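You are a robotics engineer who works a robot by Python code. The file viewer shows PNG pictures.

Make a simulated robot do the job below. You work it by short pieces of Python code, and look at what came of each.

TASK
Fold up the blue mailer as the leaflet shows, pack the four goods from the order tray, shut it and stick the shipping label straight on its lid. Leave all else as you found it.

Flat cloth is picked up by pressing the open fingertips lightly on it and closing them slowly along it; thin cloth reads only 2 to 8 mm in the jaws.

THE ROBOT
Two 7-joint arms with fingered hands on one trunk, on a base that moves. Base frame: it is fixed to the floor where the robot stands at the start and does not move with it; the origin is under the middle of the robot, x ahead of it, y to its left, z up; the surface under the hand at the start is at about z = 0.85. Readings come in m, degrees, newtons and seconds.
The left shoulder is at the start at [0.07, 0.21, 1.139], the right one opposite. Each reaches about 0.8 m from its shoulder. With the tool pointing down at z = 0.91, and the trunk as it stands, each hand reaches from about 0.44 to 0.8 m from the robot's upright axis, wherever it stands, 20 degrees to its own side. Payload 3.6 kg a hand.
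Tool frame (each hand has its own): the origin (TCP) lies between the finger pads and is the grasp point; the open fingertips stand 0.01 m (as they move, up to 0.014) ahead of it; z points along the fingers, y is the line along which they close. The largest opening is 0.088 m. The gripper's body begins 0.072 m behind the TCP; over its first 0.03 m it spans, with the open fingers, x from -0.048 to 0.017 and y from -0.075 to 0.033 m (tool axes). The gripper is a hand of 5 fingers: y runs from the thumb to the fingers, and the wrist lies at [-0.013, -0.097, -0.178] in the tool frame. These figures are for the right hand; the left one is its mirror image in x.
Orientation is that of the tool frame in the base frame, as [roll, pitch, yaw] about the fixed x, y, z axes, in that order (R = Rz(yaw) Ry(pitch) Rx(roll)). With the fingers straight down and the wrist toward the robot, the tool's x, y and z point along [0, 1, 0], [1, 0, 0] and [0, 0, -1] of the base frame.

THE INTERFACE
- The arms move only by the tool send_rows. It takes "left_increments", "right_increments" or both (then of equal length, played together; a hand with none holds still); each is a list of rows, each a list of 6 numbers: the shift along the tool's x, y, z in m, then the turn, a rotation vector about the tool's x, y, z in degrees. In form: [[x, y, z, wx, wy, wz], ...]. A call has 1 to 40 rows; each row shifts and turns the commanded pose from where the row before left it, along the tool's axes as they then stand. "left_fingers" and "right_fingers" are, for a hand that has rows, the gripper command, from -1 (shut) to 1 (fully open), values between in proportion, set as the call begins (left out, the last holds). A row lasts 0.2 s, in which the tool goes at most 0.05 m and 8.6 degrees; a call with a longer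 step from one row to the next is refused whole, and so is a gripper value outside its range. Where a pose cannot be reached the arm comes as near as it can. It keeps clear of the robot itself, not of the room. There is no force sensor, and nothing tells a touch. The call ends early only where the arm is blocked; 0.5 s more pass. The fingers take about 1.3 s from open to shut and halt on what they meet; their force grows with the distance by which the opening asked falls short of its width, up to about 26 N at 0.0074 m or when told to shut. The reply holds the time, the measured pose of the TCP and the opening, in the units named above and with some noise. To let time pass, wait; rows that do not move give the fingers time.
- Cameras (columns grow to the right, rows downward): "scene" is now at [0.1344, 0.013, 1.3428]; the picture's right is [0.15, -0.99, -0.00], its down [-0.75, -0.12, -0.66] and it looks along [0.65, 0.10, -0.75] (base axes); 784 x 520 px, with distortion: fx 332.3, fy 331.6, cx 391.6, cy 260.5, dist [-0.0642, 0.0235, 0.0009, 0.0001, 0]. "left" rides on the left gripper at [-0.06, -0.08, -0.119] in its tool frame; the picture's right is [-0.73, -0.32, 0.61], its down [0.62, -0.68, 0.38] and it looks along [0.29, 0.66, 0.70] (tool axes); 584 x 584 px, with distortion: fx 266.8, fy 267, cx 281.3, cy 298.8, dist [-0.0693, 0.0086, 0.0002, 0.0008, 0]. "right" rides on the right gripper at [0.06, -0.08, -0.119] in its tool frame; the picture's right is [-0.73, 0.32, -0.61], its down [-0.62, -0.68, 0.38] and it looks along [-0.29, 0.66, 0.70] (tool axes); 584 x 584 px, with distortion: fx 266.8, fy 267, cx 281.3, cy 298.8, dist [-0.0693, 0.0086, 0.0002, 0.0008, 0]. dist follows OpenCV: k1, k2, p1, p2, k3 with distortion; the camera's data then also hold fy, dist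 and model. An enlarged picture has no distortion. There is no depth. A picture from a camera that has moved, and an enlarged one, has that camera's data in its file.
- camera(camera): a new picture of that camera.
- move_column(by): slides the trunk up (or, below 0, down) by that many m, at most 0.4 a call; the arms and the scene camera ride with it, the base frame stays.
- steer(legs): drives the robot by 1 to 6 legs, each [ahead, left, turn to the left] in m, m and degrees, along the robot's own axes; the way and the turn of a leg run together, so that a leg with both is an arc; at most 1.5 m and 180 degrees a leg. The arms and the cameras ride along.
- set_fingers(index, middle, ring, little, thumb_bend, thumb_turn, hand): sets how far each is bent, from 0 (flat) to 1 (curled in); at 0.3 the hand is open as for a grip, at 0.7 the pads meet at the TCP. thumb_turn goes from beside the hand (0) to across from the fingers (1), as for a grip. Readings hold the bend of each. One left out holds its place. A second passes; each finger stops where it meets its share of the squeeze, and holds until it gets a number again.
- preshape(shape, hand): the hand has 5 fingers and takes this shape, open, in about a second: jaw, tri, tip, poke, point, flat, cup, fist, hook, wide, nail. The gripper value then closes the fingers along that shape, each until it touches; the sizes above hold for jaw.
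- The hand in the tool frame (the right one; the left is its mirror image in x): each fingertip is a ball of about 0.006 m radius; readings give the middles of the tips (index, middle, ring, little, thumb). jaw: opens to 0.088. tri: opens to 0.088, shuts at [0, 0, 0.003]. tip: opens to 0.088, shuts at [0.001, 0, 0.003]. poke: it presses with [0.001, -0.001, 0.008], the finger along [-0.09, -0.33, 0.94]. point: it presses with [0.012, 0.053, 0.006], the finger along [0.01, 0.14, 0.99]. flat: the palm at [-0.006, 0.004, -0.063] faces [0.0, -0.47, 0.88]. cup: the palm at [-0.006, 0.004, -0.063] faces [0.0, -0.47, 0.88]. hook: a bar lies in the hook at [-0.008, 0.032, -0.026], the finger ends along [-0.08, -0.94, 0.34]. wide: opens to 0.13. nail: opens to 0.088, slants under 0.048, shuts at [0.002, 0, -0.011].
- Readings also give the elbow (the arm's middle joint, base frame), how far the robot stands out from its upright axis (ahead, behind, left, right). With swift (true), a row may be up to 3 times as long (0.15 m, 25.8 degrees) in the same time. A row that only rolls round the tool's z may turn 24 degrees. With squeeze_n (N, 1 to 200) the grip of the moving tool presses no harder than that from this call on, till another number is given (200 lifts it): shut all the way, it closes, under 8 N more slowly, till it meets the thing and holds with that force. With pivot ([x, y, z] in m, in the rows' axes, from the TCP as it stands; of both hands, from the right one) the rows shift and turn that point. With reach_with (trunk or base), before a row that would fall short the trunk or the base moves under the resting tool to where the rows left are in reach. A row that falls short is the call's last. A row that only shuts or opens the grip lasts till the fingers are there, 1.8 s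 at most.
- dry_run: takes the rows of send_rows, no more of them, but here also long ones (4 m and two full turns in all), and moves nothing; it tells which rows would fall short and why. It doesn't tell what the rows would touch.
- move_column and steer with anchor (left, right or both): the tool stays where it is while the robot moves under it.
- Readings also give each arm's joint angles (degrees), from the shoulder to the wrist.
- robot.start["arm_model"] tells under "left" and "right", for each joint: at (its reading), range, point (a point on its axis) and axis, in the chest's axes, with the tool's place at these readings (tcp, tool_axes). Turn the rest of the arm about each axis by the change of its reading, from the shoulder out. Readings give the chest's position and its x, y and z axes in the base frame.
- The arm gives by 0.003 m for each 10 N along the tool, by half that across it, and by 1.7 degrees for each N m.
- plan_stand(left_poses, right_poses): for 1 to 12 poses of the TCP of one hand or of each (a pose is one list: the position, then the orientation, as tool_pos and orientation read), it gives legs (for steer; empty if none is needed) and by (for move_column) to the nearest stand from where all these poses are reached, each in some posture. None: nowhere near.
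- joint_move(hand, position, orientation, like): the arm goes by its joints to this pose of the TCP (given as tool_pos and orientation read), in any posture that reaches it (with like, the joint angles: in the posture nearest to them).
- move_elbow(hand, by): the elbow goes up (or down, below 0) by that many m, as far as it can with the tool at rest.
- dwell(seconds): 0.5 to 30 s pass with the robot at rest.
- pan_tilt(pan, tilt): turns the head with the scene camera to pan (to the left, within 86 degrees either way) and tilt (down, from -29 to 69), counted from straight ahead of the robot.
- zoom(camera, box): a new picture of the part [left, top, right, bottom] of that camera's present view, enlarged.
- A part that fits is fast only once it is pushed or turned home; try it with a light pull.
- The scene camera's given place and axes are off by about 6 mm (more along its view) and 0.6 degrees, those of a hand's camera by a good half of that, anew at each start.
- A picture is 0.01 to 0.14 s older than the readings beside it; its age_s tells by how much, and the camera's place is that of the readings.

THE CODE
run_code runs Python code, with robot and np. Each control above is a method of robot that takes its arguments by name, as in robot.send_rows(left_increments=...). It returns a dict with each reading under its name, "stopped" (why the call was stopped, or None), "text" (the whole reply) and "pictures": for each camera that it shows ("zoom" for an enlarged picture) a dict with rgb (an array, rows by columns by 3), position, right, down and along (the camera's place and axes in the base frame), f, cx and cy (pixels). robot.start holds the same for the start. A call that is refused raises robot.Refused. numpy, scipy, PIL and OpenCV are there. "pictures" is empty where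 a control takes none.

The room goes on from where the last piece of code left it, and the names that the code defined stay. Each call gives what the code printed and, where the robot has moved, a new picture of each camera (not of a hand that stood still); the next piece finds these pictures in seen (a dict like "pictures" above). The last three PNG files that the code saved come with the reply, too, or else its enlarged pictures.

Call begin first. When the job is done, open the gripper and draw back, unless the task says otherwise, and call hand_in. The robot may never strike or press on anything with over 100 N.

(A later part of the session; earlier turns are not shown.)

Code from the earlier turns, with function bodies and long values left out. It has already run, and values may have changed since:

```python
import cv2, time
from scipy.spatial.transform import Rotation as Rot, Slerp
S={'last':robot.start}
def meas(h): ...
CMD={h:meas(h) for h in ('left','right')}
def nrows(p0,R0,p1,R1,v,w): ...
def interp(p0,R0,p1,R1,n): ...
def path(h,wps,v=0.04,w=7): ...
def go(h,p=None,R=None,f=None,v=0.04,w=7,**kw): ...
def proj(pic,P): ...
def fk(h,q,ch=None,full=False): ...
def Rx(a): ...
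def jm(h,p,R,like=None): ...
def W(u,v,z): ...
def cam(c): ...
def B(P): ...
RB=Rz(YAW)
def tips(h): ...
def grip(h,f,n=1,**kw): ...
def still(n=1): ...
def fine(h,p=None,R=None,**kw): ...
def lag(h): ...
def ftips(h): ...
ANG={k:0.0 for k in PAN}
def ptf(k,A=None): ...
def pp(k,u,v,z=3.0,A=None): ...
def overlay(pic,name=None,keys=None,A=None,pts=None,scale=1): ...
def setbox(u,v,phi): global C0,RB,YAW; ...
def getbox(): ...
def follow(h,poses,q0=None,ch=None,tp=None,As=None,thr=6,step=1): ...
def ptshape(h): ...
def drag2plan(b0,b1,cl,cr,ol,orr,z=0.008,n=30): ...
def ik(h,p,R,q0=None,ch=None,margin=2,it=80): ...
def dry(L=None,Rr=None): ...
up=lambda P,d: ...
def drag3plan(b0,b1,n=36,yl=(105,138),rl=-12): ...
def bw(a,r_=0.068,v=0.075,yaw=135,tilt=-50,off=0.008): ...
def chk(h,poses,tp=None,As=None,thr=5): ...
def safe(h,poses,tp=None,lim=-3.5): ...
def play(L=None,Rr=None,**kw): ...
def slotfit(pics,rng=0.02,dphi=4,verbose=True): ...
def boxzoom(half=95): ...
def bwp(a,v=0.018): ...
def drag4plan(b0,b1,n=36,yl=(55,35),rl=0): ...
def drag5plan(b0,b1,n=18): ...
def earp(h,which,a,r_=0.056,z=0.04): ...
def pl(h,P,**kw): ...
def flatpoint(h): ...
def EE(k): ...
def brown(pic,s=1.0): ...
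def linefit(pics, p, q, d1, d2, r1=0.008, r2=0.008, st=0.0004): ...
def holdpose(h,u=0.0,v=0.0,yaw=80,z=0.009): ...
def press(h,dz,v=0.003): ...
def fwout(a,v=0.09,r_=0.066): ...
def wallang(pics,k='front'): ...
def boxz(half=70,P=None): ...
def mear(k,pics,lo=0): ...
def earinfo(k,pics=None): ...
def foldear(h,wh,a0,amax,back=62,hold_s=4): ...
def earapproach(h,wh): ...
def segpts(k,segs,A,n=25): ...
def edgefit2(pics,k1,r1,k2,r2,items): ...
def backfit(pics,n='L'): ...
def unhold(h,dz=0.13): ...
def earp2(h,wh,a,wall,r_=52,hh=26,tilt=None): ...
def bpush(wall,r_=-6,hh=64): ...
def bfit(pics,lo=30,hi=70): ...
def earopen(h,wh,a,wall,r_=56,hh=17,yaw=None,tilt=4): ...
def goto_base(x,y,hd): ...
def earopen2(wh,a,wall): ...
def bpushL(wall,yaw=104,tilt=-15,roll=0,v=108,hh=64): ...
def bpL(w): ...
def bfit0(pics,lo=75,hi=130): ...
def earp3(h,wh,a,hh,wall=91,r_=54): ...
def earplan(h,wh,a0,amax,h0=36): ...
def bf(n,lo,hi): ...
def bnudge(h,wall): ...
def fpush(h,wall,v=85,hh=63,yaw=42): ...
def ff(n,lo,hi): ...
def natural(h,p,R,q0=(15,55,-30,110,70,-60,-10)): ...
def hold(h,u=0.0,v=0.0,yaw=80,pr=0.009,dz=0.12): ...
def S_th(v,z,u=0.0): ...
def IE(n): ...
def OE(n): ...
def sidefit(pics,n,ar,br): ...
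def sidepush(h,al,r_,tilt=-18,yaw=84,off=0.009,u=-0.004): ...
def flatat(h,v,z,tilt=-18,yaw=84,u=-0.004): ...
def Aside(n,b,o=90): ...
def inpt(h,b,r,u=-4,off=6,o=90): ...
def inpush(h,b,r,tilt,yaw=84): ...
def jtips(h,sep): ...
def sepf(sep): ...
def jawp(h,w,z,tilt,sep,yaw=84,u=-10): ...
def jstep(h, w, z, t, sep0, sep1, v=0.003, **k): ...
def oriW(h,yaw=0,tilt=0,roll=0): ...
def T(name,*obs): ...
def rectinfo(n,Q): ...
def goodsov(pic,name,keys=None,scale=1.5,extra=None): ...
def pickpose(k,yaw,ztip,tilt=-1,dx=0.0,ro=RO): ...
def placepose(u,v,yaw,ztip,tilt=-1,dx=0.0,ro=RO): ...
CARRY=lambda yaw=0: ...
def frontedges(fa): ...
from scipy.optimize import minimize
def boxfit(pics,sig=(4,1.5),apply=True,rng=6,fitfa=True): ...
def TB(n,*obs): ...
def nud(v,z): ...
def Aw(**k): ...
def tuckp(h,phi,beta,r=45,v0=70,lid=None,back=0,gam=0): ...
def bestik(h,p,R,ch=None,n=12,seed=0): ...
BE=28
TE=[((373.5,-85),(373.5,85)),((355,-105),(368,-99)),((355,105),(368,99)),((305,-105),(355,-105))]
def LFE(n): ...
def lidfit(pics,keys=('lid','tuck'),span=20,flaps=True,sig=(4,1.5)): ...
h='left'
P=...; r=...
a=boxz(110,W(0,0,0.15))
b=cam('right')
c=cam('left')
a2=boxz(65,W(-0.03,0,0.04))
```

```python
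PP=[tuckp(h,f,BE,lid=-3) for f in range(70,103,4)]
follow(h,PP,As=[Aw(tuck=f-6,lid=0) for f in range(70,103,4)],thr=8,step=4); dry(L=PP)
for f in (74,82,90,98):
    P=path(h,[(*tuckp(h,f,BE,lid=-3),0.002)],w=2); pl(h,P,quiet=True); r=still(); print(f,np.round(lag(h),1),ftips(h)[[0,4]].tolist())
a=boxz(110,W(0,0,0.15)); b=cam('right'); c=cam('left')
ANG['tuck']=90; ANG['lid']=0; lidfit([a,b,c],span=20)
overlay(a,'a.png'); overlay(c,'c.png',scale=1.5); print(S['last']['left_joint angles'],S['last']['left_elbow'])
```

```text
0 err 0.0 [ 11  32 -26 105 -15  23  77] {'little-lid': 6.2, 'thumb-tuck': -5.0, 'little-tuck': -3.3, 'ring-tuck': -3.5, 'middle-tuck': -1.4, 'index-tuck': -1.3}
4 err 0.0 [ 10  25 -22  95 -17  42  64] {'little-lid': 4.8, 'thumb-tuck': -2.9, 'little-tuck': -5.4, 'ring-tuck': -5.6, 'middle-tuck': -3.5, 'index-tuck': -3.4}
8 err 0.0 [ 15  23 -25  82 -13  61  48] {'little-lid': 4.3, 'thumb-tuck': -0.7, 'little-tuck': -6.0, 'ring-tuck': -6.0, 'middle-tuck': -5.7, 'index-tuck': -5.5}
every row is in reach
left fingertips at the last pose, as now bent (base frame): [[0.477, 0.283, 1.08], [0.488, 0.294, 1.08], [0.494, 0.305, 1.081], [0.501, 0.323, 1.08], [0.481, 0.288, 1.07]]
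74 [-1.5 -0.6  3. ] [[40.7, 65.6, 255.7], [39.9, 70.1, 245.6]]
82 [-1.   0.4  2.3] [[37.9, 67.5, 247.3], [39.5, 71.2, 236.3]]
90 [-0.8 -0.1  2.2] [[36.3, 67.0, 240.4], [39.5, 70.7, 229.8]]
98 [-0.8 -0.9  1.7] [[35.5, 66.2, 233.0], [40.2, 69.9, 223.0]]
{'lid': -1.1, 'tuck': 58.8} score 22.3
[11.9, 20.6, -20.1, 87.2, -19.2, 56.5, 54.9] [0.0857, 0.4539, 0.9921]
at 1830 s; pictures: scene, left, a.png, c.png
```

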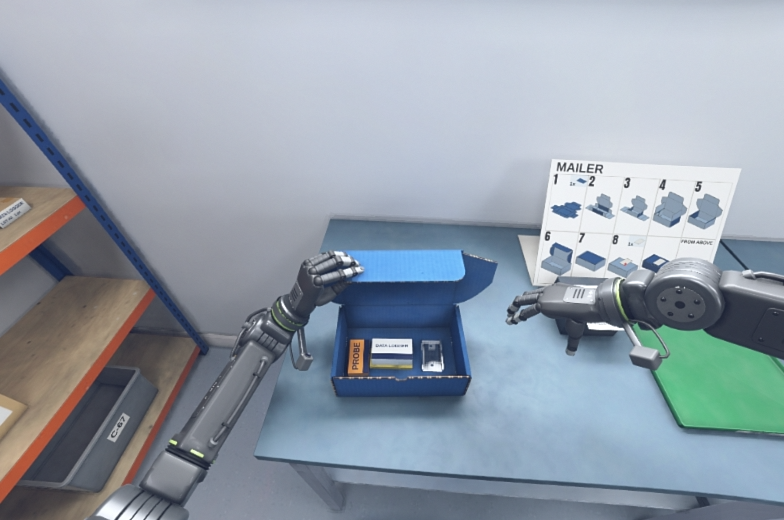

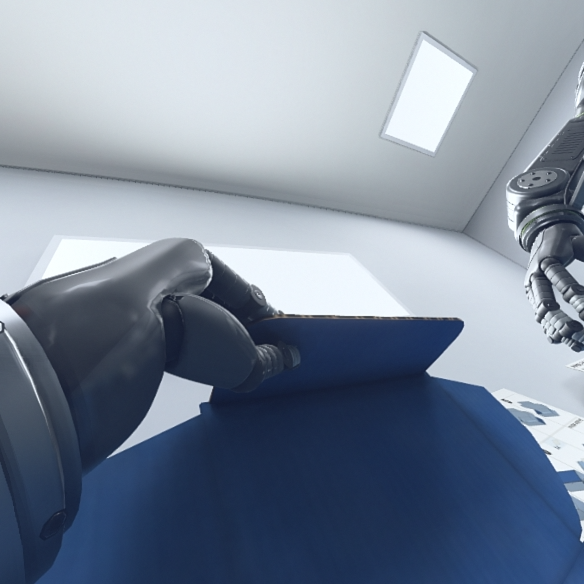

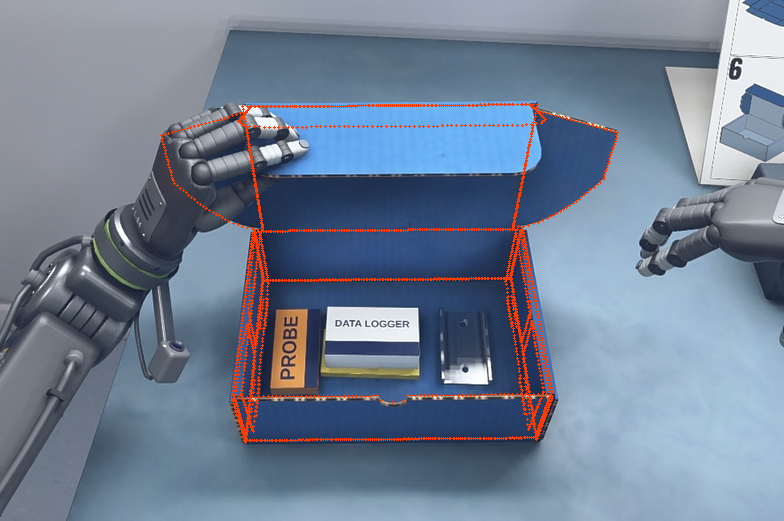

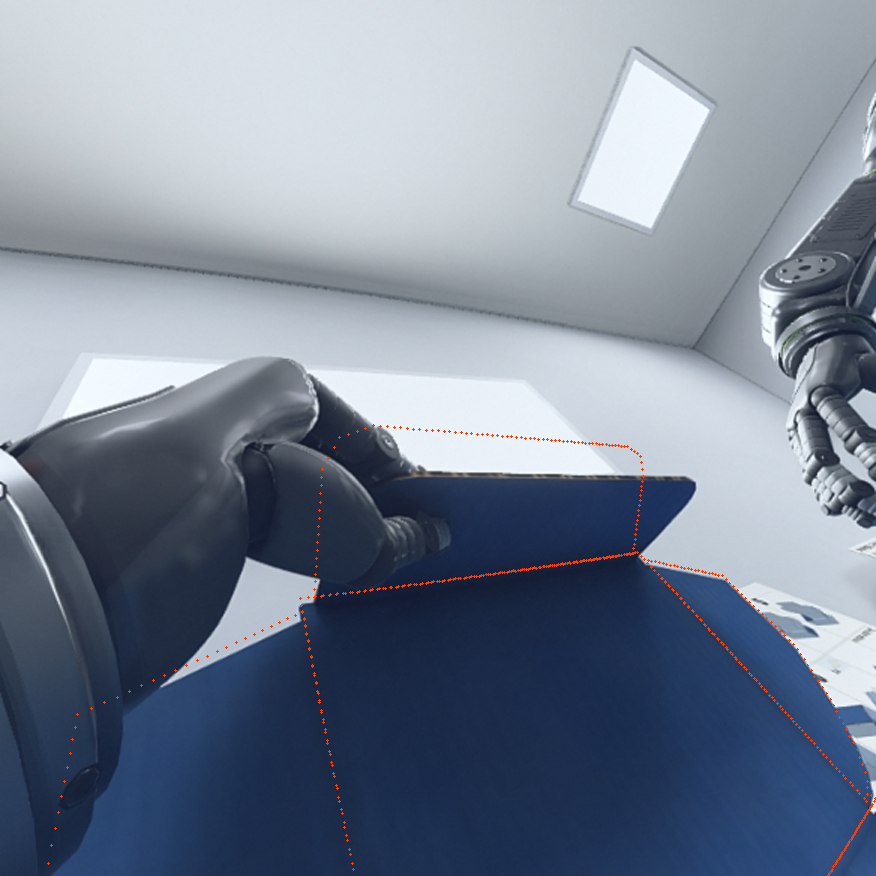

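```python
ANG['tuck']=94; ANG['lid']=-1; lidfit([a,c],span=4,sig=(2.5,1.5))
P=path(h,[(*tuckp(h,f,BE,lid=-3),0.002) for f in (92,86,80,76)],w=2); pl(h,P,quiet=True)
for s_ in (24,40): grip(h,sepf(s_),n=3)
P=path(h,[(*tuckp(h,74,BE,lid=-3,back=50),0.008),(*tuckp(h,70,BE,lid=-3,back=110),0.02)]); pl(h,P); still()
a=boxz(110,W(0,0,0.15)); b=cam('right'); c=cam('left'); a2=boxz(65,W(-0.03,0,0.04)); boxfit([a2],fitfa=False)
ANG['tuck']=72; ANG['lid']=-1; lidfit([a,b,c],span=8,sig=(3,1.5))
overlay(a,'a.png'); overlay(b,'b.png',scale=1.5)
def flapp(h,al,beta,ha=None,rho=100,d=40,lid=None,back=0):
    s=1 if h=='left' else -1; n='lfL' if h=='left' else 'lfR'; kw={} if lid is None else dict(lid=lid)
    Rk=RB@ptf(n,Aw(**{n:al if ha is None else ha},**kw))[0]; a_,b_,n_=Rk.T; bb=np.radians(beta)
    y=-n_; z=-s*np.cos(bb)*b_-np.sin(bb)*a_; R=np.c_[np.cross(y,z),y,z]
    return (pp(n,154+rho,s*(110.5+d),1.5,Aw(**{n:al},**kw))-R@[0,0,0.003]-z*back/1000,R)
for hh in ('left','right'):
  for beta in (30,42):
    b_=bestik(hh,*flapp(hh,0,beta),n=5); print(hh,beta,b_ and round(b_[0]))
    als=(0,30,60,90)
    if b_: follow(hh,[flapp(hh,f,beta) for f in als],q0=b_[1],tp=jtips(hh,15),As=[Aw(lfL=f,lfR=f) for f in als],thr=8)
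    print('wrist',np.round(B(fk(hh,ik(hh,*flapp(hh,90,beta),b_[1])[0],full=True)[2][5])*1000))
```

```text
{'lid': -1.7, 'tuck': 94.5} score 15.8
left pos [0.4166 0.3745 1.1202] err mm [ 0.2 -1.   0.9] rot err [-0.2  0.   0.1] open 0.0274 t 1841.6
du,dv,dphi,front [ 0.05 -0.41 -0.04 90.54] score 34.4
(np.float64(-0.0814), np.float64(0.0181), np.float64(7.43))
{'lid': -1.5, 'tuck': 69.2} score 45.9
left 30 43
0 err 0.0 [ 30  53 -39 101  87 -32  41] {'thumb-lfL': -0.0, 'little-lfL': 1.7, 'ring-lfL': -0.5, 'middle-lfL': -0.5, 'index-lfL': -0.5}
1 err 0.0 [  9  40 -23 124  17 -50  99] {'thumb-lfL': -0.0, 'little-lfL': 1.7, 'ring-lfL': -0.5, 'middle-lfL': -0.5, 'index-lfL': -0.5}
2 err 0.0 [ -2   0 -19 129 -30 -69  96] {'thumb-lfL': -0.0, 'little-lfL': 1.7, 'ring-lfL': -0.5, 'middle-lfL': -0.5, 'index-lfL': -0.5}
3 err 0.0 [  0 -21 -25 113 -74 -79 117] {'thumb-lfL': -0.0, 'little-lfL': 1.7, 'ring-lfL': -0.5, 'middle-lfL': -0.5, 'index-lfL': -0.5}
wrist [-119.   15.  267.]
left 42 39
0 err 0.0 [ 36  53 -43 105  71 -41  52] {'thumb-lfL': -0.0, 'little-lfL': 4.0, 'ring-lfL': -0.5, 'middle-lfL': -0.5, 'index-lfL': -0.5}
1 err 0.0 [ 24  48 -37 125  20 -63 104] {'thumb-lfL': -0.0, 'little-lfL': 4.0, 'ring-lfL': -0.5, 'middle-lfL': -0.5, 'index-lfL': -0.5}
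2 err 0.0 [  2 -14 -13 127 -34 -78  76] {'thumb-lfL': -0.0, 'little-lfL': 4.0, 'ring-lfL': -0.5, 'middle-lfL': -0.5, 'index-lfL': -0.5}
3 err 34.1 [  1 -21 -22 115 -68 -79 107] {'thumb-lfL': -0.0, 'little-lfL': 4.0, 'ring-lfL': -0.5, 'middle-lfL': -0.5, 'index-lfL': -0.5}
wrist [-114.   34.  270.]
right 30 46
0 err 0.0 [ 39  56 -50  98 100 -29  32] {'thumb-lfR': -0.0, 'little-lfR': 1.7, 'ring-lfR': -0.5, 'middle-lfR': -0.5, 'index-lfR': -0.5}
1 err 0.0 [ 15  48 -30 122  19 -45 105] {'thumb-lfR': -0.0, 'little-lfR': 1.7, 'ring-lfR': -0.5, 'middle-lfR': -0.5, 'index-lfR': -0.5}
2 err 0.0 [  1   7 -20 128 -25 -70  99] {'thumb-lfR': -0.0, 'little-lfR': 1.7, 'ring-lfR': -0.5, 'middle-lfR': -0.5, 'index-lfR': -0.5}
3 err 0.0 [  0 -20 -24 115 -70 -77 115] {'thumb-lfR': -0.0, 'little-lfR': 1.7, 'ring-lfR': -0.5, 'middle-lfR': -0.5, 'index-lfR': -0.5}
wrist [-119.  -15.  267.]
right 42 42
0 err 0.0 [ 57  60 -70 102  84 -29  49] {'thumb-lfR': -0.0, 'little-lfR': 4.0, 'ring-lfR': -0.5, 'middle-lfR': -0.5, 'index-lfR': -0.5}
1 err 0.0 [ 40  57 -56 123  22 -54 115] {'thumb-lfR': -0.0, 'little-lfR': 4.0, 'ring-lfR': -0.5, 'middle-lfR': -0.5, 'index-lfR': -0.5}
2 err 26.5 [  91   47 -116  126   20  -79  170] {'thumb-lfR': -0.0, 'little-lfR': 4.0, 'ring-lfR': -0.5, 'middle-lfR': -0.5, 'index-lfR': -0.5}
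3 err 125.7 [ 111   22 -128  102   69  -79  170] {'thumb-lfR': -0.0, 'little-lfR': 4.0, 'ring-lfR': -0.5, 'middle-lfR': -0.5, 'index-lfR': -0.5}
wrist [ -7. -71. 365.]
at 1843 s; pictures: scene, left, a.png, b.png
```

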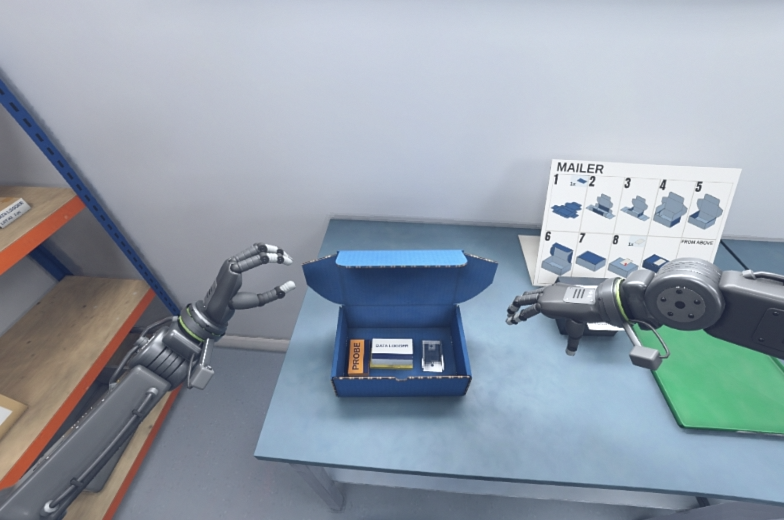

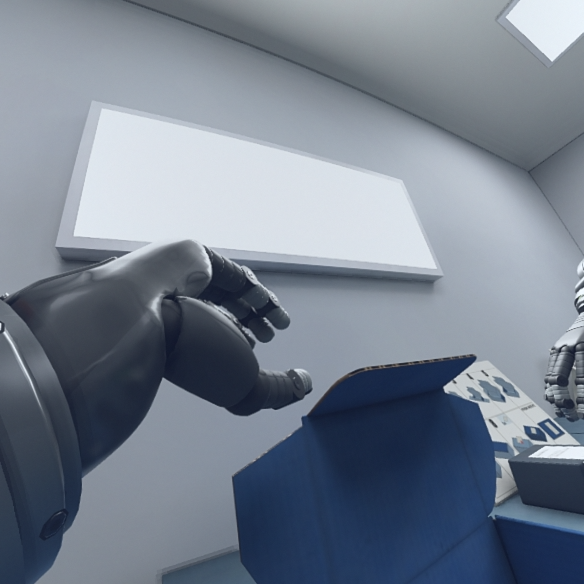

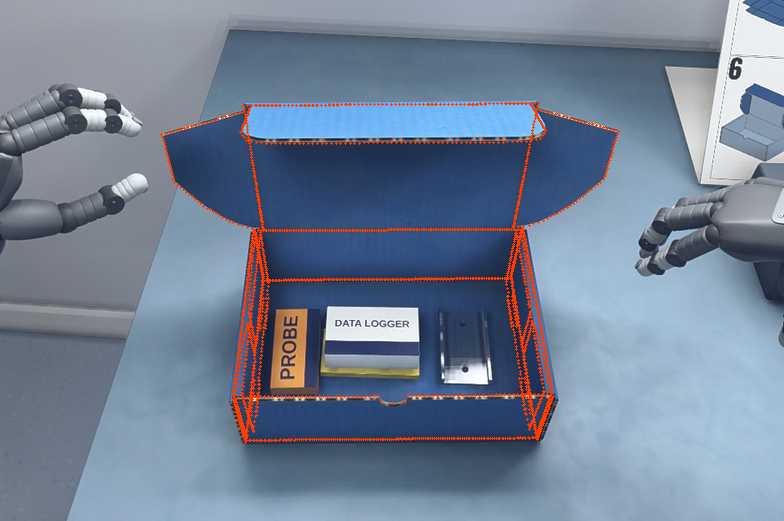

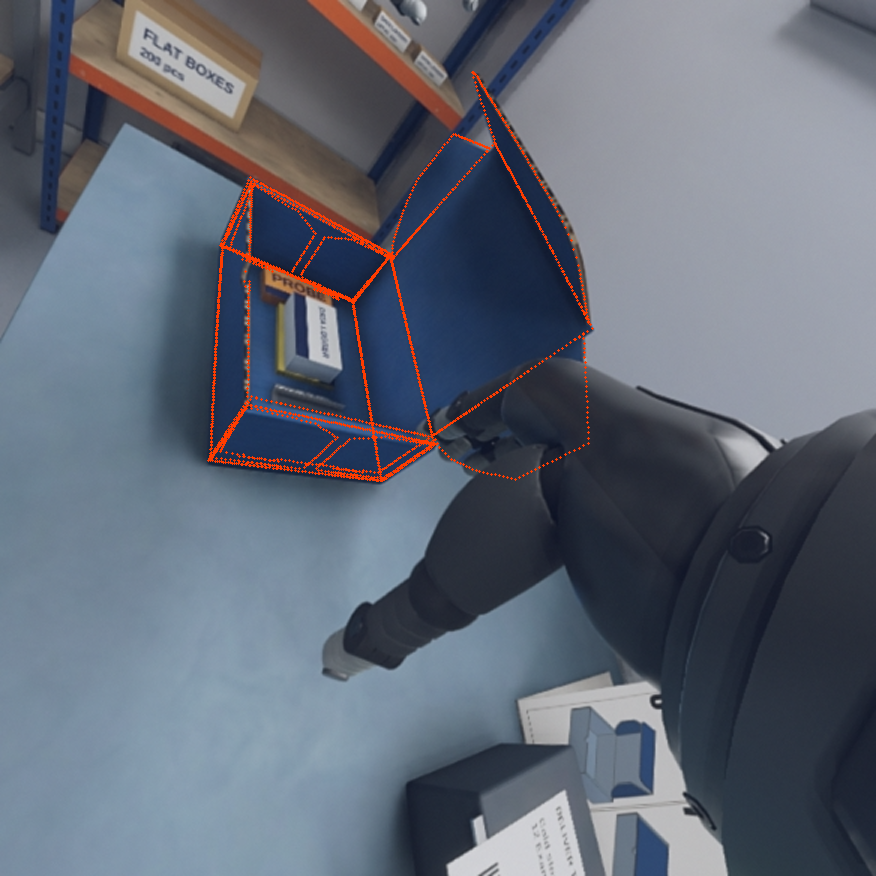

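```python
FB=25; FD=42
HA=lambda al: float(np.interp(al,[0,40,60,90],[0,42,52,60]))
FP=lambda hh,al,**k: flapp(hh,al,FB,ha=HA(al),d=FD,**k)
als=list(range(0,91,10))
def both(wl,wr,v=0.03,w=7):
    # same number of rows for both hands on each leg
    L=[];Rr=[]; pL,pR=CMD['left'],CMD['right']
    for a_,b_ in zip(wl,wr):
        vv=a_[2] if len(a_)>2 else v
        n=max(nrows(*pL,a_[0],a_[1],vv,w),nrows(*pR,b_[0],b_[1],vv,w))
        L+=interp(*pL,a_[0],a_[1],n); Rr+=interp(*pR,b_[0],b_[1],n); pL,pR=a_[:2],b_[:2]
    return L,Rr
mL=(W(-0.02,0.30,0.26),FP('left',0,back=90)[1]); mR=(W(-0.02,-0.28,0.24),FP('right',0,back=90)[1])
L,Rr=both([mL,FP('left',0,back=80)],[mR,FP('right',0,back=80)],v=0.025)
print(chk('left',L,thr=12),chk('right',Rr,thr=12),len(L))
t=dry(L=L+[FP('left',f) for f in als],Rr=Rr+[FP('right',f) for f in als])
for hh,PP in (('left',L),('right',Rr)):
    q=follow(hh,PP,step=50,thr=0); follow(hh,[FP(hh,f) for f in als],q0=q,tp=jtips(hh,15),As=[Aw(lfL=f,lfR=f) for f in als],thr=8,step=3)
```

```text
{} {} 18
every row is in reach
left fingertips at the last pose, as now bent (base frame): [[0.478, 0.346, 1.036], [0.472, 0.348, 1.023], [0.463, 0.35, 1.012], [0.45, 0.356, 1.006], [0.464, 0.307, 1.032]]
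right fingertips at the last pose, as now bent (base frame): [[0.552, 0.077, 1.035], [0.55, 0.072, 1.022], [0.542, 0.065, 1.011], [0.526, 0.053, 1.007], [0.483, 0.146, 1.033]]
0 err 0.0 [ -7  50  -9 116  -3  27  82] {}
17 err 0.0 [-60 131  13  96  68  37 104] {}
0 err 7.6 [-64 145  12 101  95  41  85] {'thumb-lfL': -0.0, 'little-lfL': 1.7, 'ring-lfL': -0.5, 'middle-lfL': -0.5, 'index-lfL': -0.5}
3 err 5.2 [-64 145  17 124 155  58  41] {'thumb-lfL': -0.0, 'little-lfL': 1.0, 'ring-lfL': -0.8, 'middle-lfL': -0.6, 'index-lfL': -0.5}
6 err 62.7 [-64 145  16 132 162  72  42] {'thumb-lfL': -0.1, 'little-lfL': 5.1, 'ring-lfL': 1.1, 'middle-lfL': -0.1, 'index-lfL': -0.9}
9 err 100.1 [-64 145  16 134 162  76  44] {'index-lfL': -2.6, 'ring-lfL': 4.7, 'thumb-lfL': -7.3, 'middle-lfL': 0.4}
0 err 0.0 [  86   80 -102  121  100  -35  -20] {}
17 err 0.0 [ 23  49 -16  91 103 -51  22] {}
0 err 0.0 [ 23  43 -24  96  92 -43  28] {'thumb-lfR': -0.0, 'little-lfR': 1.7, 'ring-lfR': -0.5, 'middle-lfR': -0.5, 'index-lfR': -0.5}
3 err 0.0 [  4  32 -13 121  24 -46  86] {'thumb-lfR': -0.0, 'little-lfR': 1.0, 'ring-lfR': -0.8, 'middle-lfR': -0.6, 'index-lfR': -0.5}
6 err 0.0 [ -3   9 -14 129 -13 -59  94] {'thumb-lfR': -0.1, 'little-lfR': 5.1, 'ring-lfR': 1.1, 'middle-lfR': -0.1, 'index-lfR': -0.9}
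9 err 0.0 [ -4   0 -19 128 -30 -62  99] {'index-lfR': -2.6, 'ring-lfR': 4.7, 'thumb-lfR': -7.3, 'middle-lfR': 0.4}
at 1845 s; pictures: scene
```

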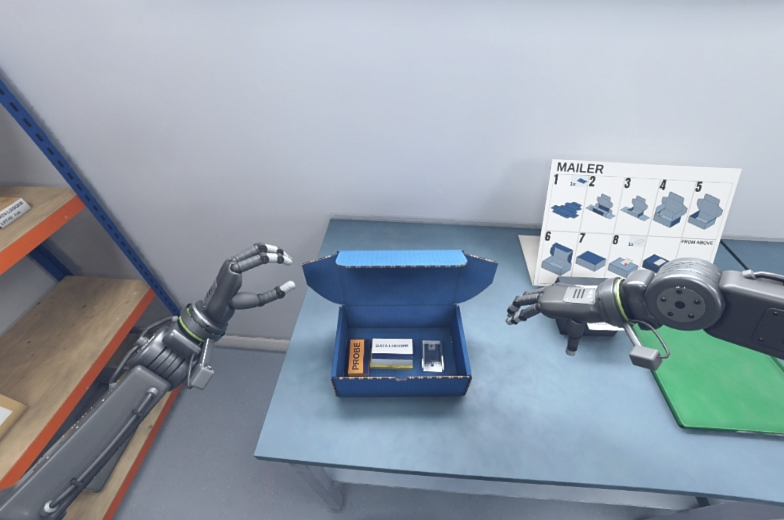

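```python
HA=lambda al: float(np.interp(al,[0,40,60,82],[0,42,55,68]))
als=list(range(0,83,8))+[82]
go('left',W(-0.06,0.33,0.28),CMD['left'][1],v=0.03,quiet=True)
pL=(W(-0.03,0.36,0.27),FP('left',0)[1]); q,e=ik('left',*pL,[23,49,-16,100,103,-51,22]); print(q,e)
jm('left',*pL,q)
mR=(W(-0.02,-0.28,0.24),FP('right',0,back=90)[1])
L,Rr=both([pL,FP('left',0,back=70)],[mR,FP('right',0,back=70)],v=0.025)
w=(chk('left',L,thr=12),chk('right',Rr,thr=12)); print(w); assert w==({},{})
play(L=L,Rr=Rr,lf=sepf(50),rf=sepf(50)); still()
print(S['last']['left_joint angles'],S['last']['right_joint angles'])
t=dry(L=[FP('left',f) for f in als],Rr=[FP('right',f) for f in als])
for hh in ('left','right'): follow(hh,[FP(hh,f) for f in als],tp=jtips(hh,15),As=[Aw(lfL=f,lfR=f) for f in als],thr=8,step=4)
```

```text
[-18.8698  60.1638  29.4862 103.6758 120.454  -61.2156  15.5572] 5.450032460597545e-07
left pos [0.3477 0.555  1.1202] err mm [-0.9  0.2  0.2] rot err [0.1 0.1 0. ] open 0.0277 t 1852.2
[-17.0, 58.0, 30.1, 103.9, 118.0, -63.6, 16.8]
({}, {})
left pos [0.4885 0.4414 1.0617] err mm [-1.5 -0.5  0.7] rot err [0. 0. 0.] open 0.0364 t 1859.3
right pos [0.5851 0.0157 1.0619] err mm [-1.3  0.4  0.9] rot err [-0.1 -0.2  0.3] open 0.0383 t 1859.3
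[18.7, 49.3, -15.0, 97.9, 97.8, -46.6, 27.8] [22.1, 47.4, -15.4, 92.8, 100.5, -51.0, 22.8]
every row is in reach
left fingertips at the last pose, as now bent (base frame): [[0.476, 0.358, 1.036], [0.469, 0.359, 1.023], [0.46, 0.36, 1.012], [0.447, 0.365, 1.006], [0.465, 0.309, 1.032]]
right fingertips at the last pose, as now bent (base frame): [[0.536, 0.086, 1.036], [0.531, 0.082, 1.023], [0.524, 0.078, 1.012], [0.512, 0.067, 1.005], [0.505, 0.127, 1.032]]
0 err 0.0 [ 20  43 -23  99  87 -40  34] {'thumb-lfL': -0.0, 'little-lfL': 1.7, 'ring-lfL': -0.5, 'middle-lfL': -0.5, 'index-lfL': -0.5}
4 err 0.0 [  1  25 -12 124  15 -49  88] {'thumb-lfL': -0.0, 'little-lfL': 1.0, 'ring-lfL': -0.8, 'middle-lfL': -0.6, 'index-lfL': -0.4}
8 err 0.0 [ -5   2 -17 129 -28 -61  99] {'thumb-lfL': -0.0, 'little-lfL': 4.5, 'ring-lfL': 0.9, 'middle-lfL': -0.1, 'index-lfL': -0.8}
11 err 0.0 [ -5  -6 -23 126 -47 -65 107] {'thumb-lfL': -1.4, 'little-lfL': 7.7, 'ring-lfL': 2.3, 'middle-lfL': 0.2, 'index-lfL': -1.3}
0 err 0.0 [ 22  42 -22  95  92 -44  28] {'thumb-lfR': -0.0, 'little-lfR': 1.7, 'ring-lfR': -0.5, 'middle-lfR': -0.5, 'index-lfR': -0.5}
4 err 0.0 [  2  29 -12 122  20 -47  86] {'thumb-lfR': -0.0, 'little-lfR': 1.0, 'ring-lfR': -0.8, 'middle-lfR': -0.6, 'index-lfR': -0.4}
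8 err 0.0 [ -4   4 -15 129 -22 -60  97] {'thumb-lfR': -0.0, 'little-lfR': 4.5, 'ring-lfR': 0.9, 'middle-lfR': -0.1, 'index-lfR': -0.8}
11 err 0.0 [ -4  -4 -21 126 -42 -64 105] {'thumb-lfR': -1.4, 'little-lfR': 7.7, 'ring-lfR': 2.3, 'middle-lfR': 0.2, 'index-lfR': -1.3}
at 1860 s; pictures: scene, right, left
```

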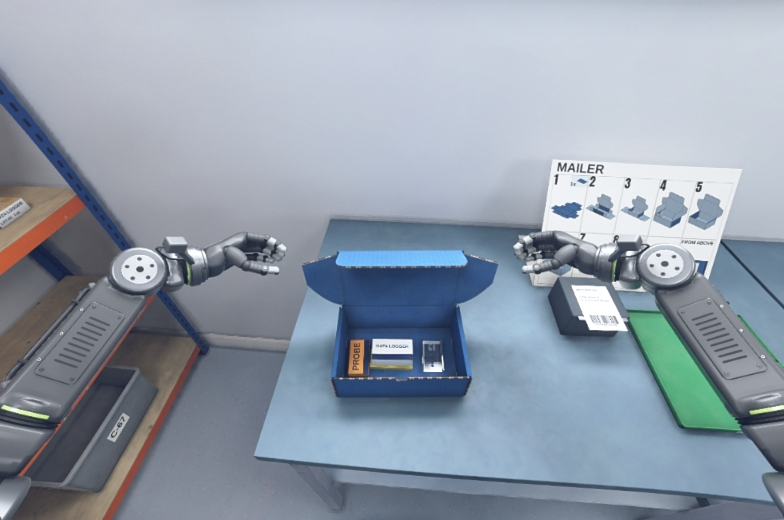

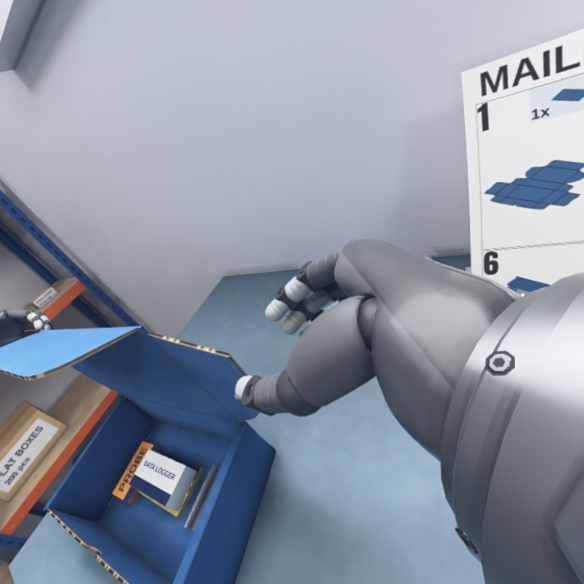

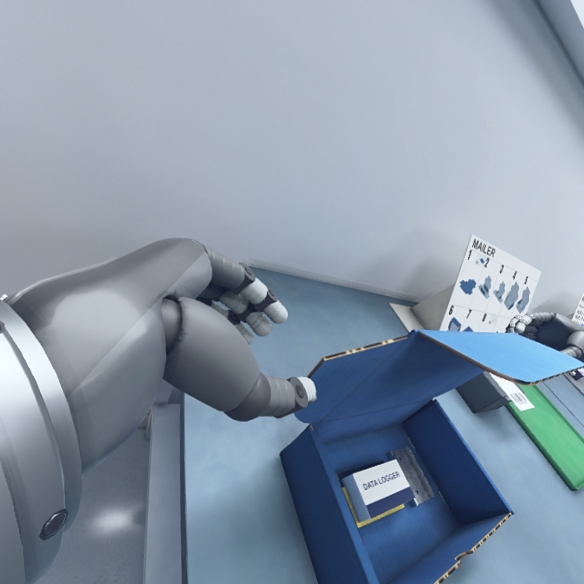

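```python
a=boxz(110,W(0,0,0.15)); b=cam('right'); c=cam('left')
lidfit([a,b,c],keys=('lid','tuck','lfL','lfR'),span=3,sig=(2.5,1.5))
L,Rr=both([FP('left',0)],[FP('right',0)],v=0.007)
w=(chk('left',L,thr=4),chk('right',Rr,thr=4)); print(w); assert w==({},{})
play(L=L,Rr=Rr); fine('left'); fine('right')
def grip2(f,n=3,**k): return play(L=[CMD['left']]*n,Rr=[CMD['right']]*n,lf=f,rf=f,quiet=True,**k)
grip2(sepf(34)); grip2(sepf(22)); grip2(-1); still(); print(ftips('left').tolist(),ftips('right').tolist())
LID0=ANG['lid']
fs=range(3,37,3)
L,Rr=both([FP('left',f,lid=LID0-f/24) for f in fs],[FP('right',f,lid=LID0-f/24) for f in fs],v=0.003,w=3.3); play(L=L,Rr=Rr); still()
print(lag('left'),lag('right'))
a=boxz(110,W(0,0,0.15)); b=cam('right'); c=cam('left'); ANG['lfL']=ANG['lfR']=33
lidfit([a,b,c],keys=('lid','tuck','lfL','lfR'),span=8,sig=(3,1.5)); overlay(a,'a.png'); overlay(b,'b.png',scale=1.5); overlay(c,'c.png',scale=1.5)
```

```text
{'lid': -2.3, 'tuck': 71.4, 'lfL': 1.5, 'lfR': 1.1} score 35.8
({}, {})
left pos [0.5052 0.3802 1.0303] err mm [ 0.9  0.1 -1.1] rot err [0.  0.3 0.1] open 0.0364 t 1862.7
right pos [0.5718 0.078  1.0325] err mm [-1.   0.7  1.1] rot err [-0.  -0.3  0.3] open 0.0383 t 1862.7
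left pos [0.5037 0.3797 1.0312] err mm [-0.6 -0.4 -0.2] rot err [ 0.  -0.2 -0.1] open 0.0364 t 1864.5
right pos [0.5733 0.0792 1.0295] err mm [ 0.5  1.9 -1.9] rot err [-0.2  0.2 -0.1] open 0.0383 t 1867.3
[[88.2, 148.9, 183.8], [86.4, 155.3, 171.6], [85.3, 164.4, 160.7], [82.3, 179.4, 151.9], [77.7, 152.2, 181.4]] [[89.1, -148.8, 181.6], [87.5, -153.0, 172.4], [85.7, -163.0, 157.9], [84.4, -178.6, 151.3], [78.6, -150.3, 179.2]]
left pos [0.4822 0.368  1.0357] err mm [-0.6  0.8  2.5] rot err [ 0.3 -0.3 -0.3] open 0.0003 t 1875.7
right pos [0.5467 0.0805 1.0319] err mm [-1.   0.9 -1.3] rot err [-0.  -0.1 -0.2] open 0.0002 t 1875.7
[-0.5983  0.8851  2.4231] [-0.8891  1.1945 -1.1769]
{'lid': -3.5, 'tuck': 61.0, 'lfL': 33.4, 'lfR': 32.6} score 39.7
at 1876 s; pictures: scene, right, left, a.png, b.png, c.png
```

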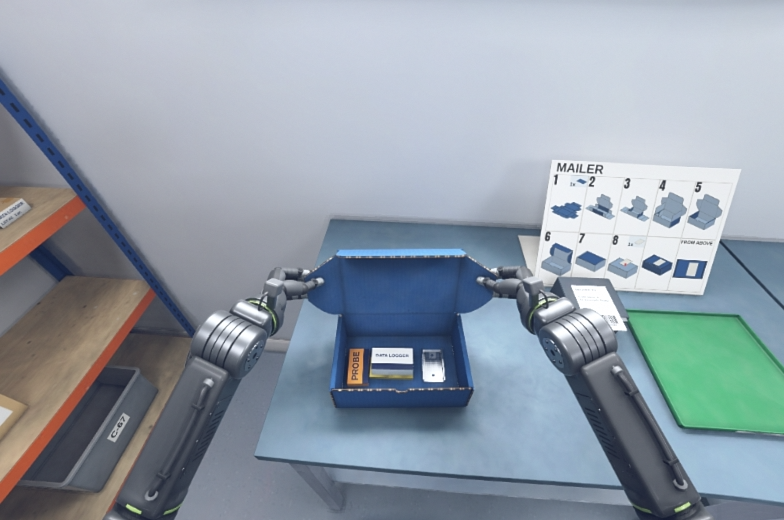

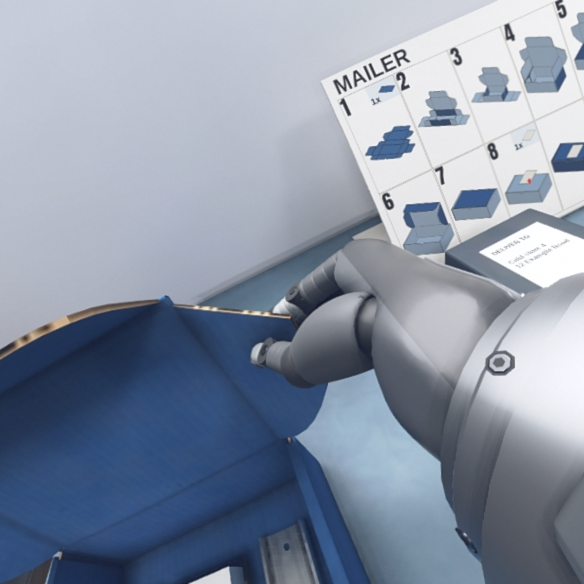

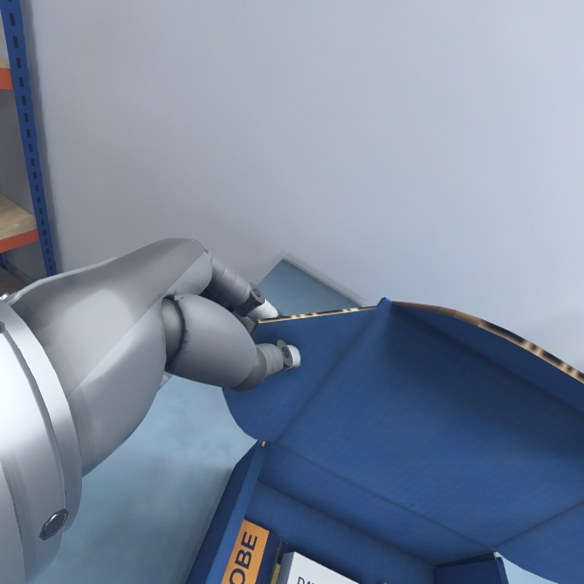

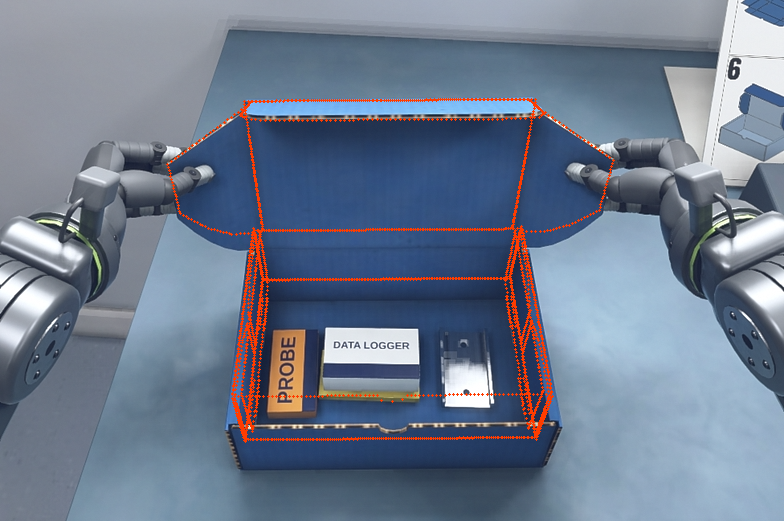

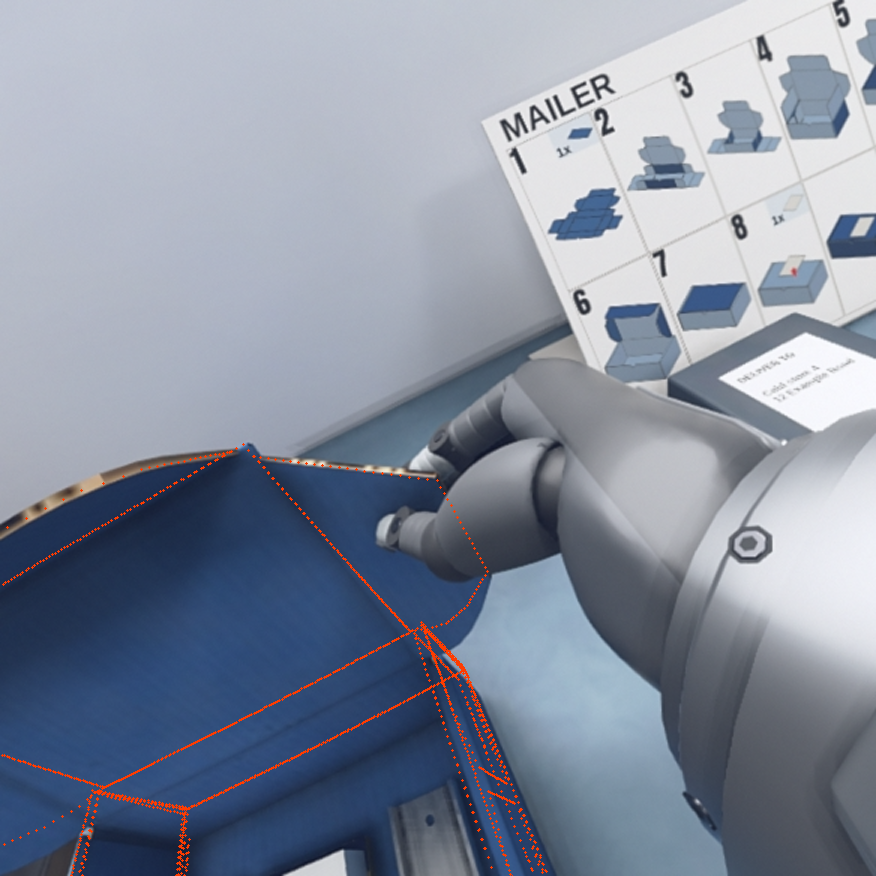

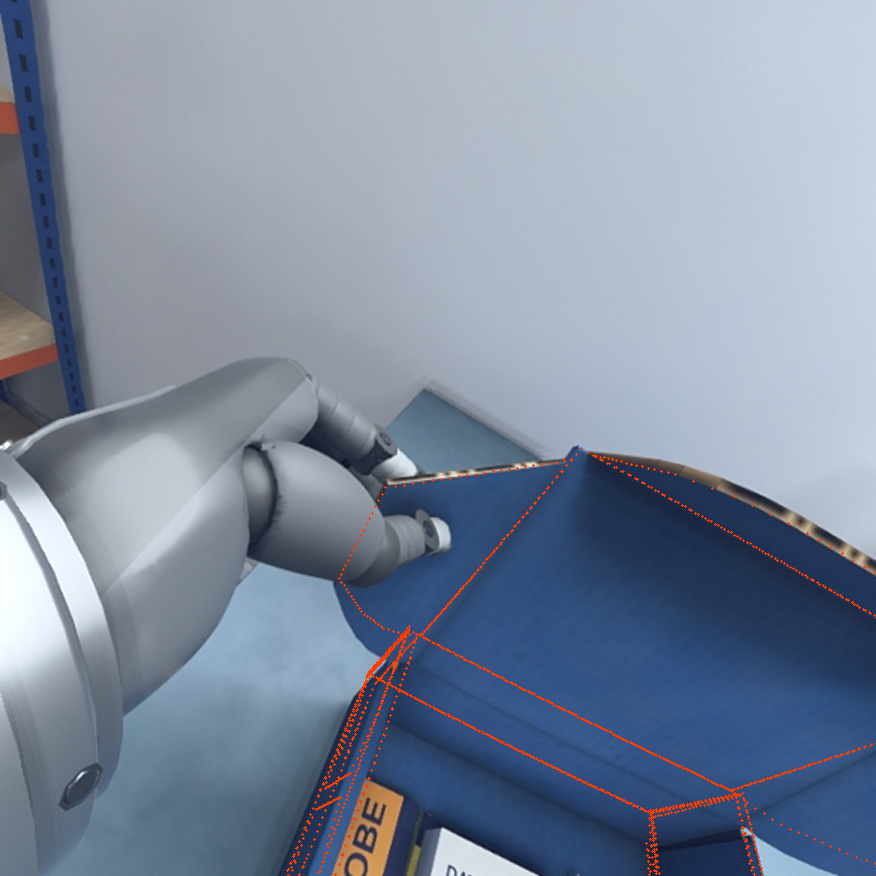

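```python
u0,v0,ph=getbox(); setbox(u0-0.021,v0-0.002,ph)
a2=boxz(65,W(-0.03,0,0.04)); boxfit([a2],fitfa=False,sig=(8,4,1.5),rng=8)
ANG['lid']=-12; ANG['tuck']=70; lidfit([a,b,c],keys=('lid','tuck','lfL','lfR'),span=5,sig=(3,1.5)); overlay(a,'a.png'); overlay(b,'b.png',scale=1.5)
for hh in ('left','right'):
    n='lfL' if hh=='left' else 'lfR'; Rk,t=ptf(n); loc=(B(tips(hh))*1000-t)@Rk; print(hh,np.round(loc-[154,110.5*(1 if hh=='left' else -1),0],1).tolist())
    print(np.round((RB@Rk).T@meas(hh)[1],2))
```

```text
du,dv,dphi,front [ 0.17 -0.04  0.11 90.52] score 36.3
(np.float64(-0.1022), np.float64(0.0161), np.float64(7.54))
{'lid': -12.1, 'tuck': 68.2, 'lfL': 33.3, 'lfR': 31.2} score 43.5
left [[105.7, 37.2, -6.4], [94.1, 42.0, -5.5], [83.0, 50.1, -5.8], [74.1, 64.2, -5.7], [102.0, 39.2, 4.2]]
[[-0.93  0.12 -0.34]
 [ 0.35  0.08 -0.93]
 [-0.09 -0.99 -0.11]]
right [[103.4, -38.1, -4.0], [93.1, -42.0, -3.8], [78.0, -50.9, -4.2], [69.8, -64.4, -4.0], [99.2, -38.1, 6.0]]
[[ 0.93  0.12 -0.34]
 [ 0.35 -0.12  0.93]
 [ 0.07 -0.99 -0.16]]
at 1876 s; pictures: a.png, b.png
```

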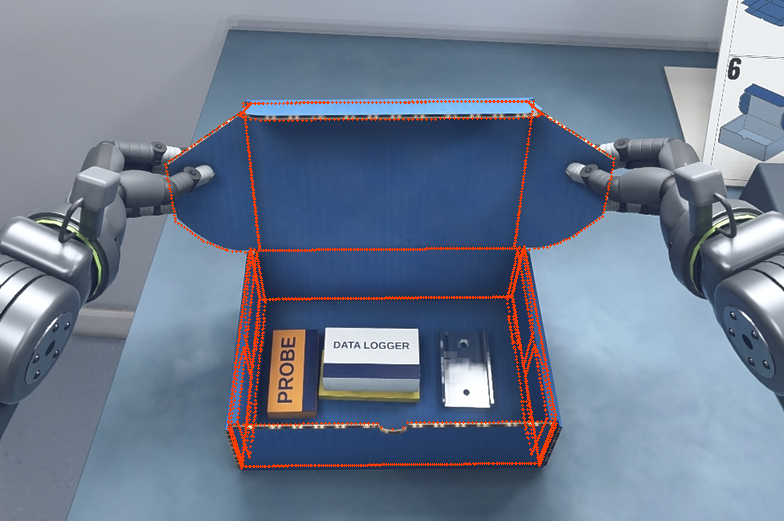

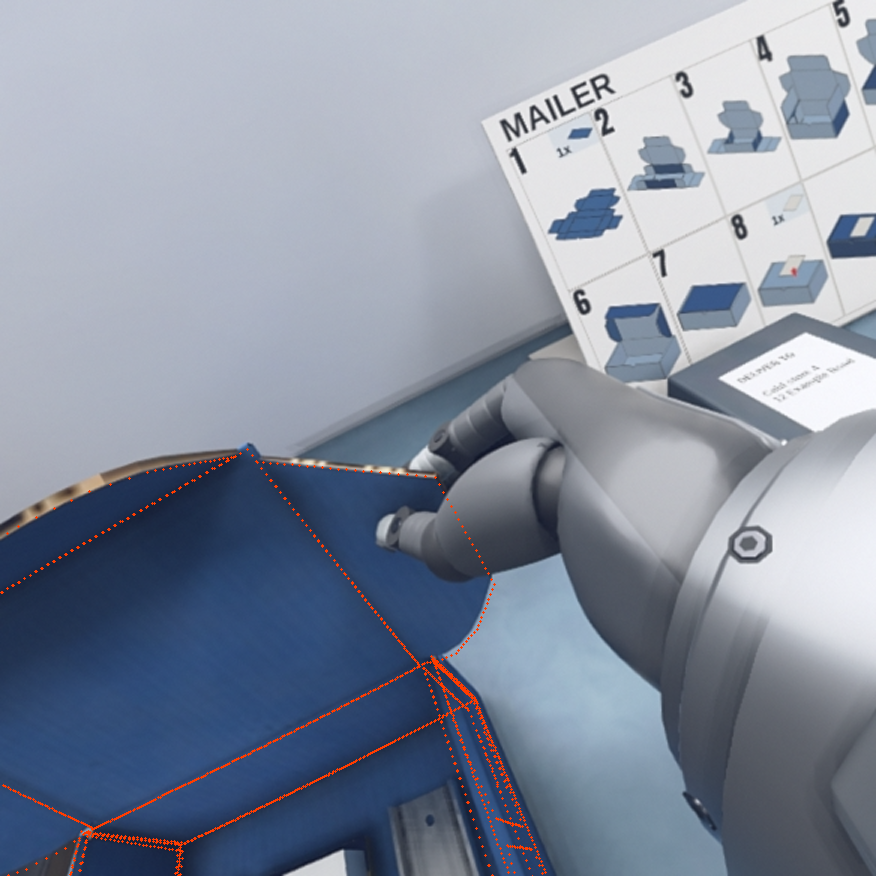

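```python
PIN={'left':(103,39),'right':(100,38.5)}
def FQ(hh,al,back=0,lid=-12):
    lg=float(np.interp(al,[33,40,55,82],[-7,0,8,14])); rho,d_=PIN[hh]
    p,R=flapp(hh,al,20,rho=rho,d=d_,lid=lid); c=p+R@[0,0,0.003]; R=R@Rx(SG*lg); return (c-R@[0,0,0.003+back/1000],R)
for SG in (1,-1): print(SG,[np.round(Rot.from_matrix(CMD[hh][1].T@FQ(hh,33)[1]).as_rotvec(degrees=True),1) for hh in ('left','right')],[np.round((FQ(hh,33)[0]-CMD[hh][0])*1000,1) for hh in ('left','right')])
SG=min((1,-1),key=lambda s_:(globals().__setitem__('SG',s_),np.linalg.norm(Rot.from_matrix(CMD['left'][1].T@FQ('left',33)[1]).as_rotvec()))[1]); print(SG)
fs=list(range(36,83,3))+[82]
L,Rr=both([FQ('left',f) for f in fs],[FQ('right',f) for f in fs],v=0.003,w=3.3); t=dry(L=L,Rr=Rr)
for hh in ('left','right'): follow(hh,[FQ(hh,f) for f in fs],As=[Aw(lfL=f,lfR=f) for f in fs],thr=10,step=8)
assert 'every row' in t
n=len(L)//2; play(L=L[:n],Rr=Rr[:n]); still(); print(lag('left'),lag('right'))
a=boxz(110,W(0,0,0.15)); b=cam('right'); c=cam('left'); ANG['lfL']=ANG['lfR']=57
lidfit([a,b,c],keys=('lid','tuck','lfL','lfR'),span=5,sig=(3,1.5)); overlay(a,'a.png'); L2,R2=L[n:],Rr[n:]
```

```text
1 [array([-0.1,  0. , -4.4]), array([ 0.1, -0. ,  4.3])] [array([-2.3, -1. ,  3.4]), array([-2.8,  2. ,  0.4])]
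-1 [array([13.9, -0.5, -4.4]), array([14.1,  0.5,  4.3])] [array([-1.8, -0.5,  3.3]), array([-2.2,  1.8,  0.3])]
1
every row is in reach
left fingertips at the last pose, as now bent (base frame): [[0.474, 0.34, 1.042], [0.466, 0.338, 1.032], [0.456, 0.336, 1.021], [0.441, 0.337, 1.015], [0.469, 0.33, 1.041]]
right fingertips at the last pose, as now bent (base frame): [[0.528, 0.103, 1.039], [0.521, 0.102, 1.029], [0.51, 0.098, 1.016], [0.497, 0.091, 1.011], [0.52, 0.111, 1.037]]
0 err 0.0 [  3  22 -13 127   9 -61  95] {'thumb-lfL': -2.6, 'little-lfL': -5.3, 'ring-lfL': -4.5, 'middle-lfL': -3.9, 'index-lfL': -2.0}
8 err 0.0 [  1   4 -13 130 -10 -72  94] {'thumb-lfL': -2.9, 'little-lfL': -2.3, 'ring-lfL': -3.8, 'middle-lfL': -4.0, 'index-lfL': -2.3}
16 err 0.0 [ -2 -13 -19 127 -41 -74 101] {'thumb-lfL': -3.7, 'little-lfL': -1.2, 'ring-lfL': -3.5, 'middle-lfL': -4.1, 'index-lfL': -2.4}
0 err 0.0 [  5  25 -14 125  14 -59  95] {'thumb-lfR': -2.5, 'little-lfR': -4.1, 'ring-lfR': -4.1, 'middle-lfR': -3.6, 'index-lfR': -2.7}
8 err 0.0 [  3  12 -15 129  -5 -71  99] {'thumb-lfR': -2.7, 'little-lfR': -1.1, 'ring-lfR': -3.3, 'middle-lfR': -3.5, 'index-lfR': -2.6}
16 err 0.0 [ -1 -10 -17 127 -36 -73  99] {'thumb-lfR': -4.4, 'little-lfR': -0.1, 'ring-lfR': -3.0, 'middle-lfR': -3.5, 'index-lfR': -2.6}
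left pos [0.4702 0.3534 1.0408] err mm [-1.2  0.9  1.6] rot err [ 0.3 -0.3 -0.5] open 0.0003 t 1878.6
right pos [0.5314 0.091  1.0361] err mm [ 0.4  1.  -0.1] rot err [-0.3  0.2 -0.1] open 0.0002 t 1878.6
[-0.9884  0.7798  1.7732] [ 0.6376  1.0171 -0.0071]
{'lid': -11.7, 'tuck': 67.3, 'lfL': 57.2, 'lfR': 59.0} score 50.5
at 1879 s; pictures: scene, right, left, a.png
```

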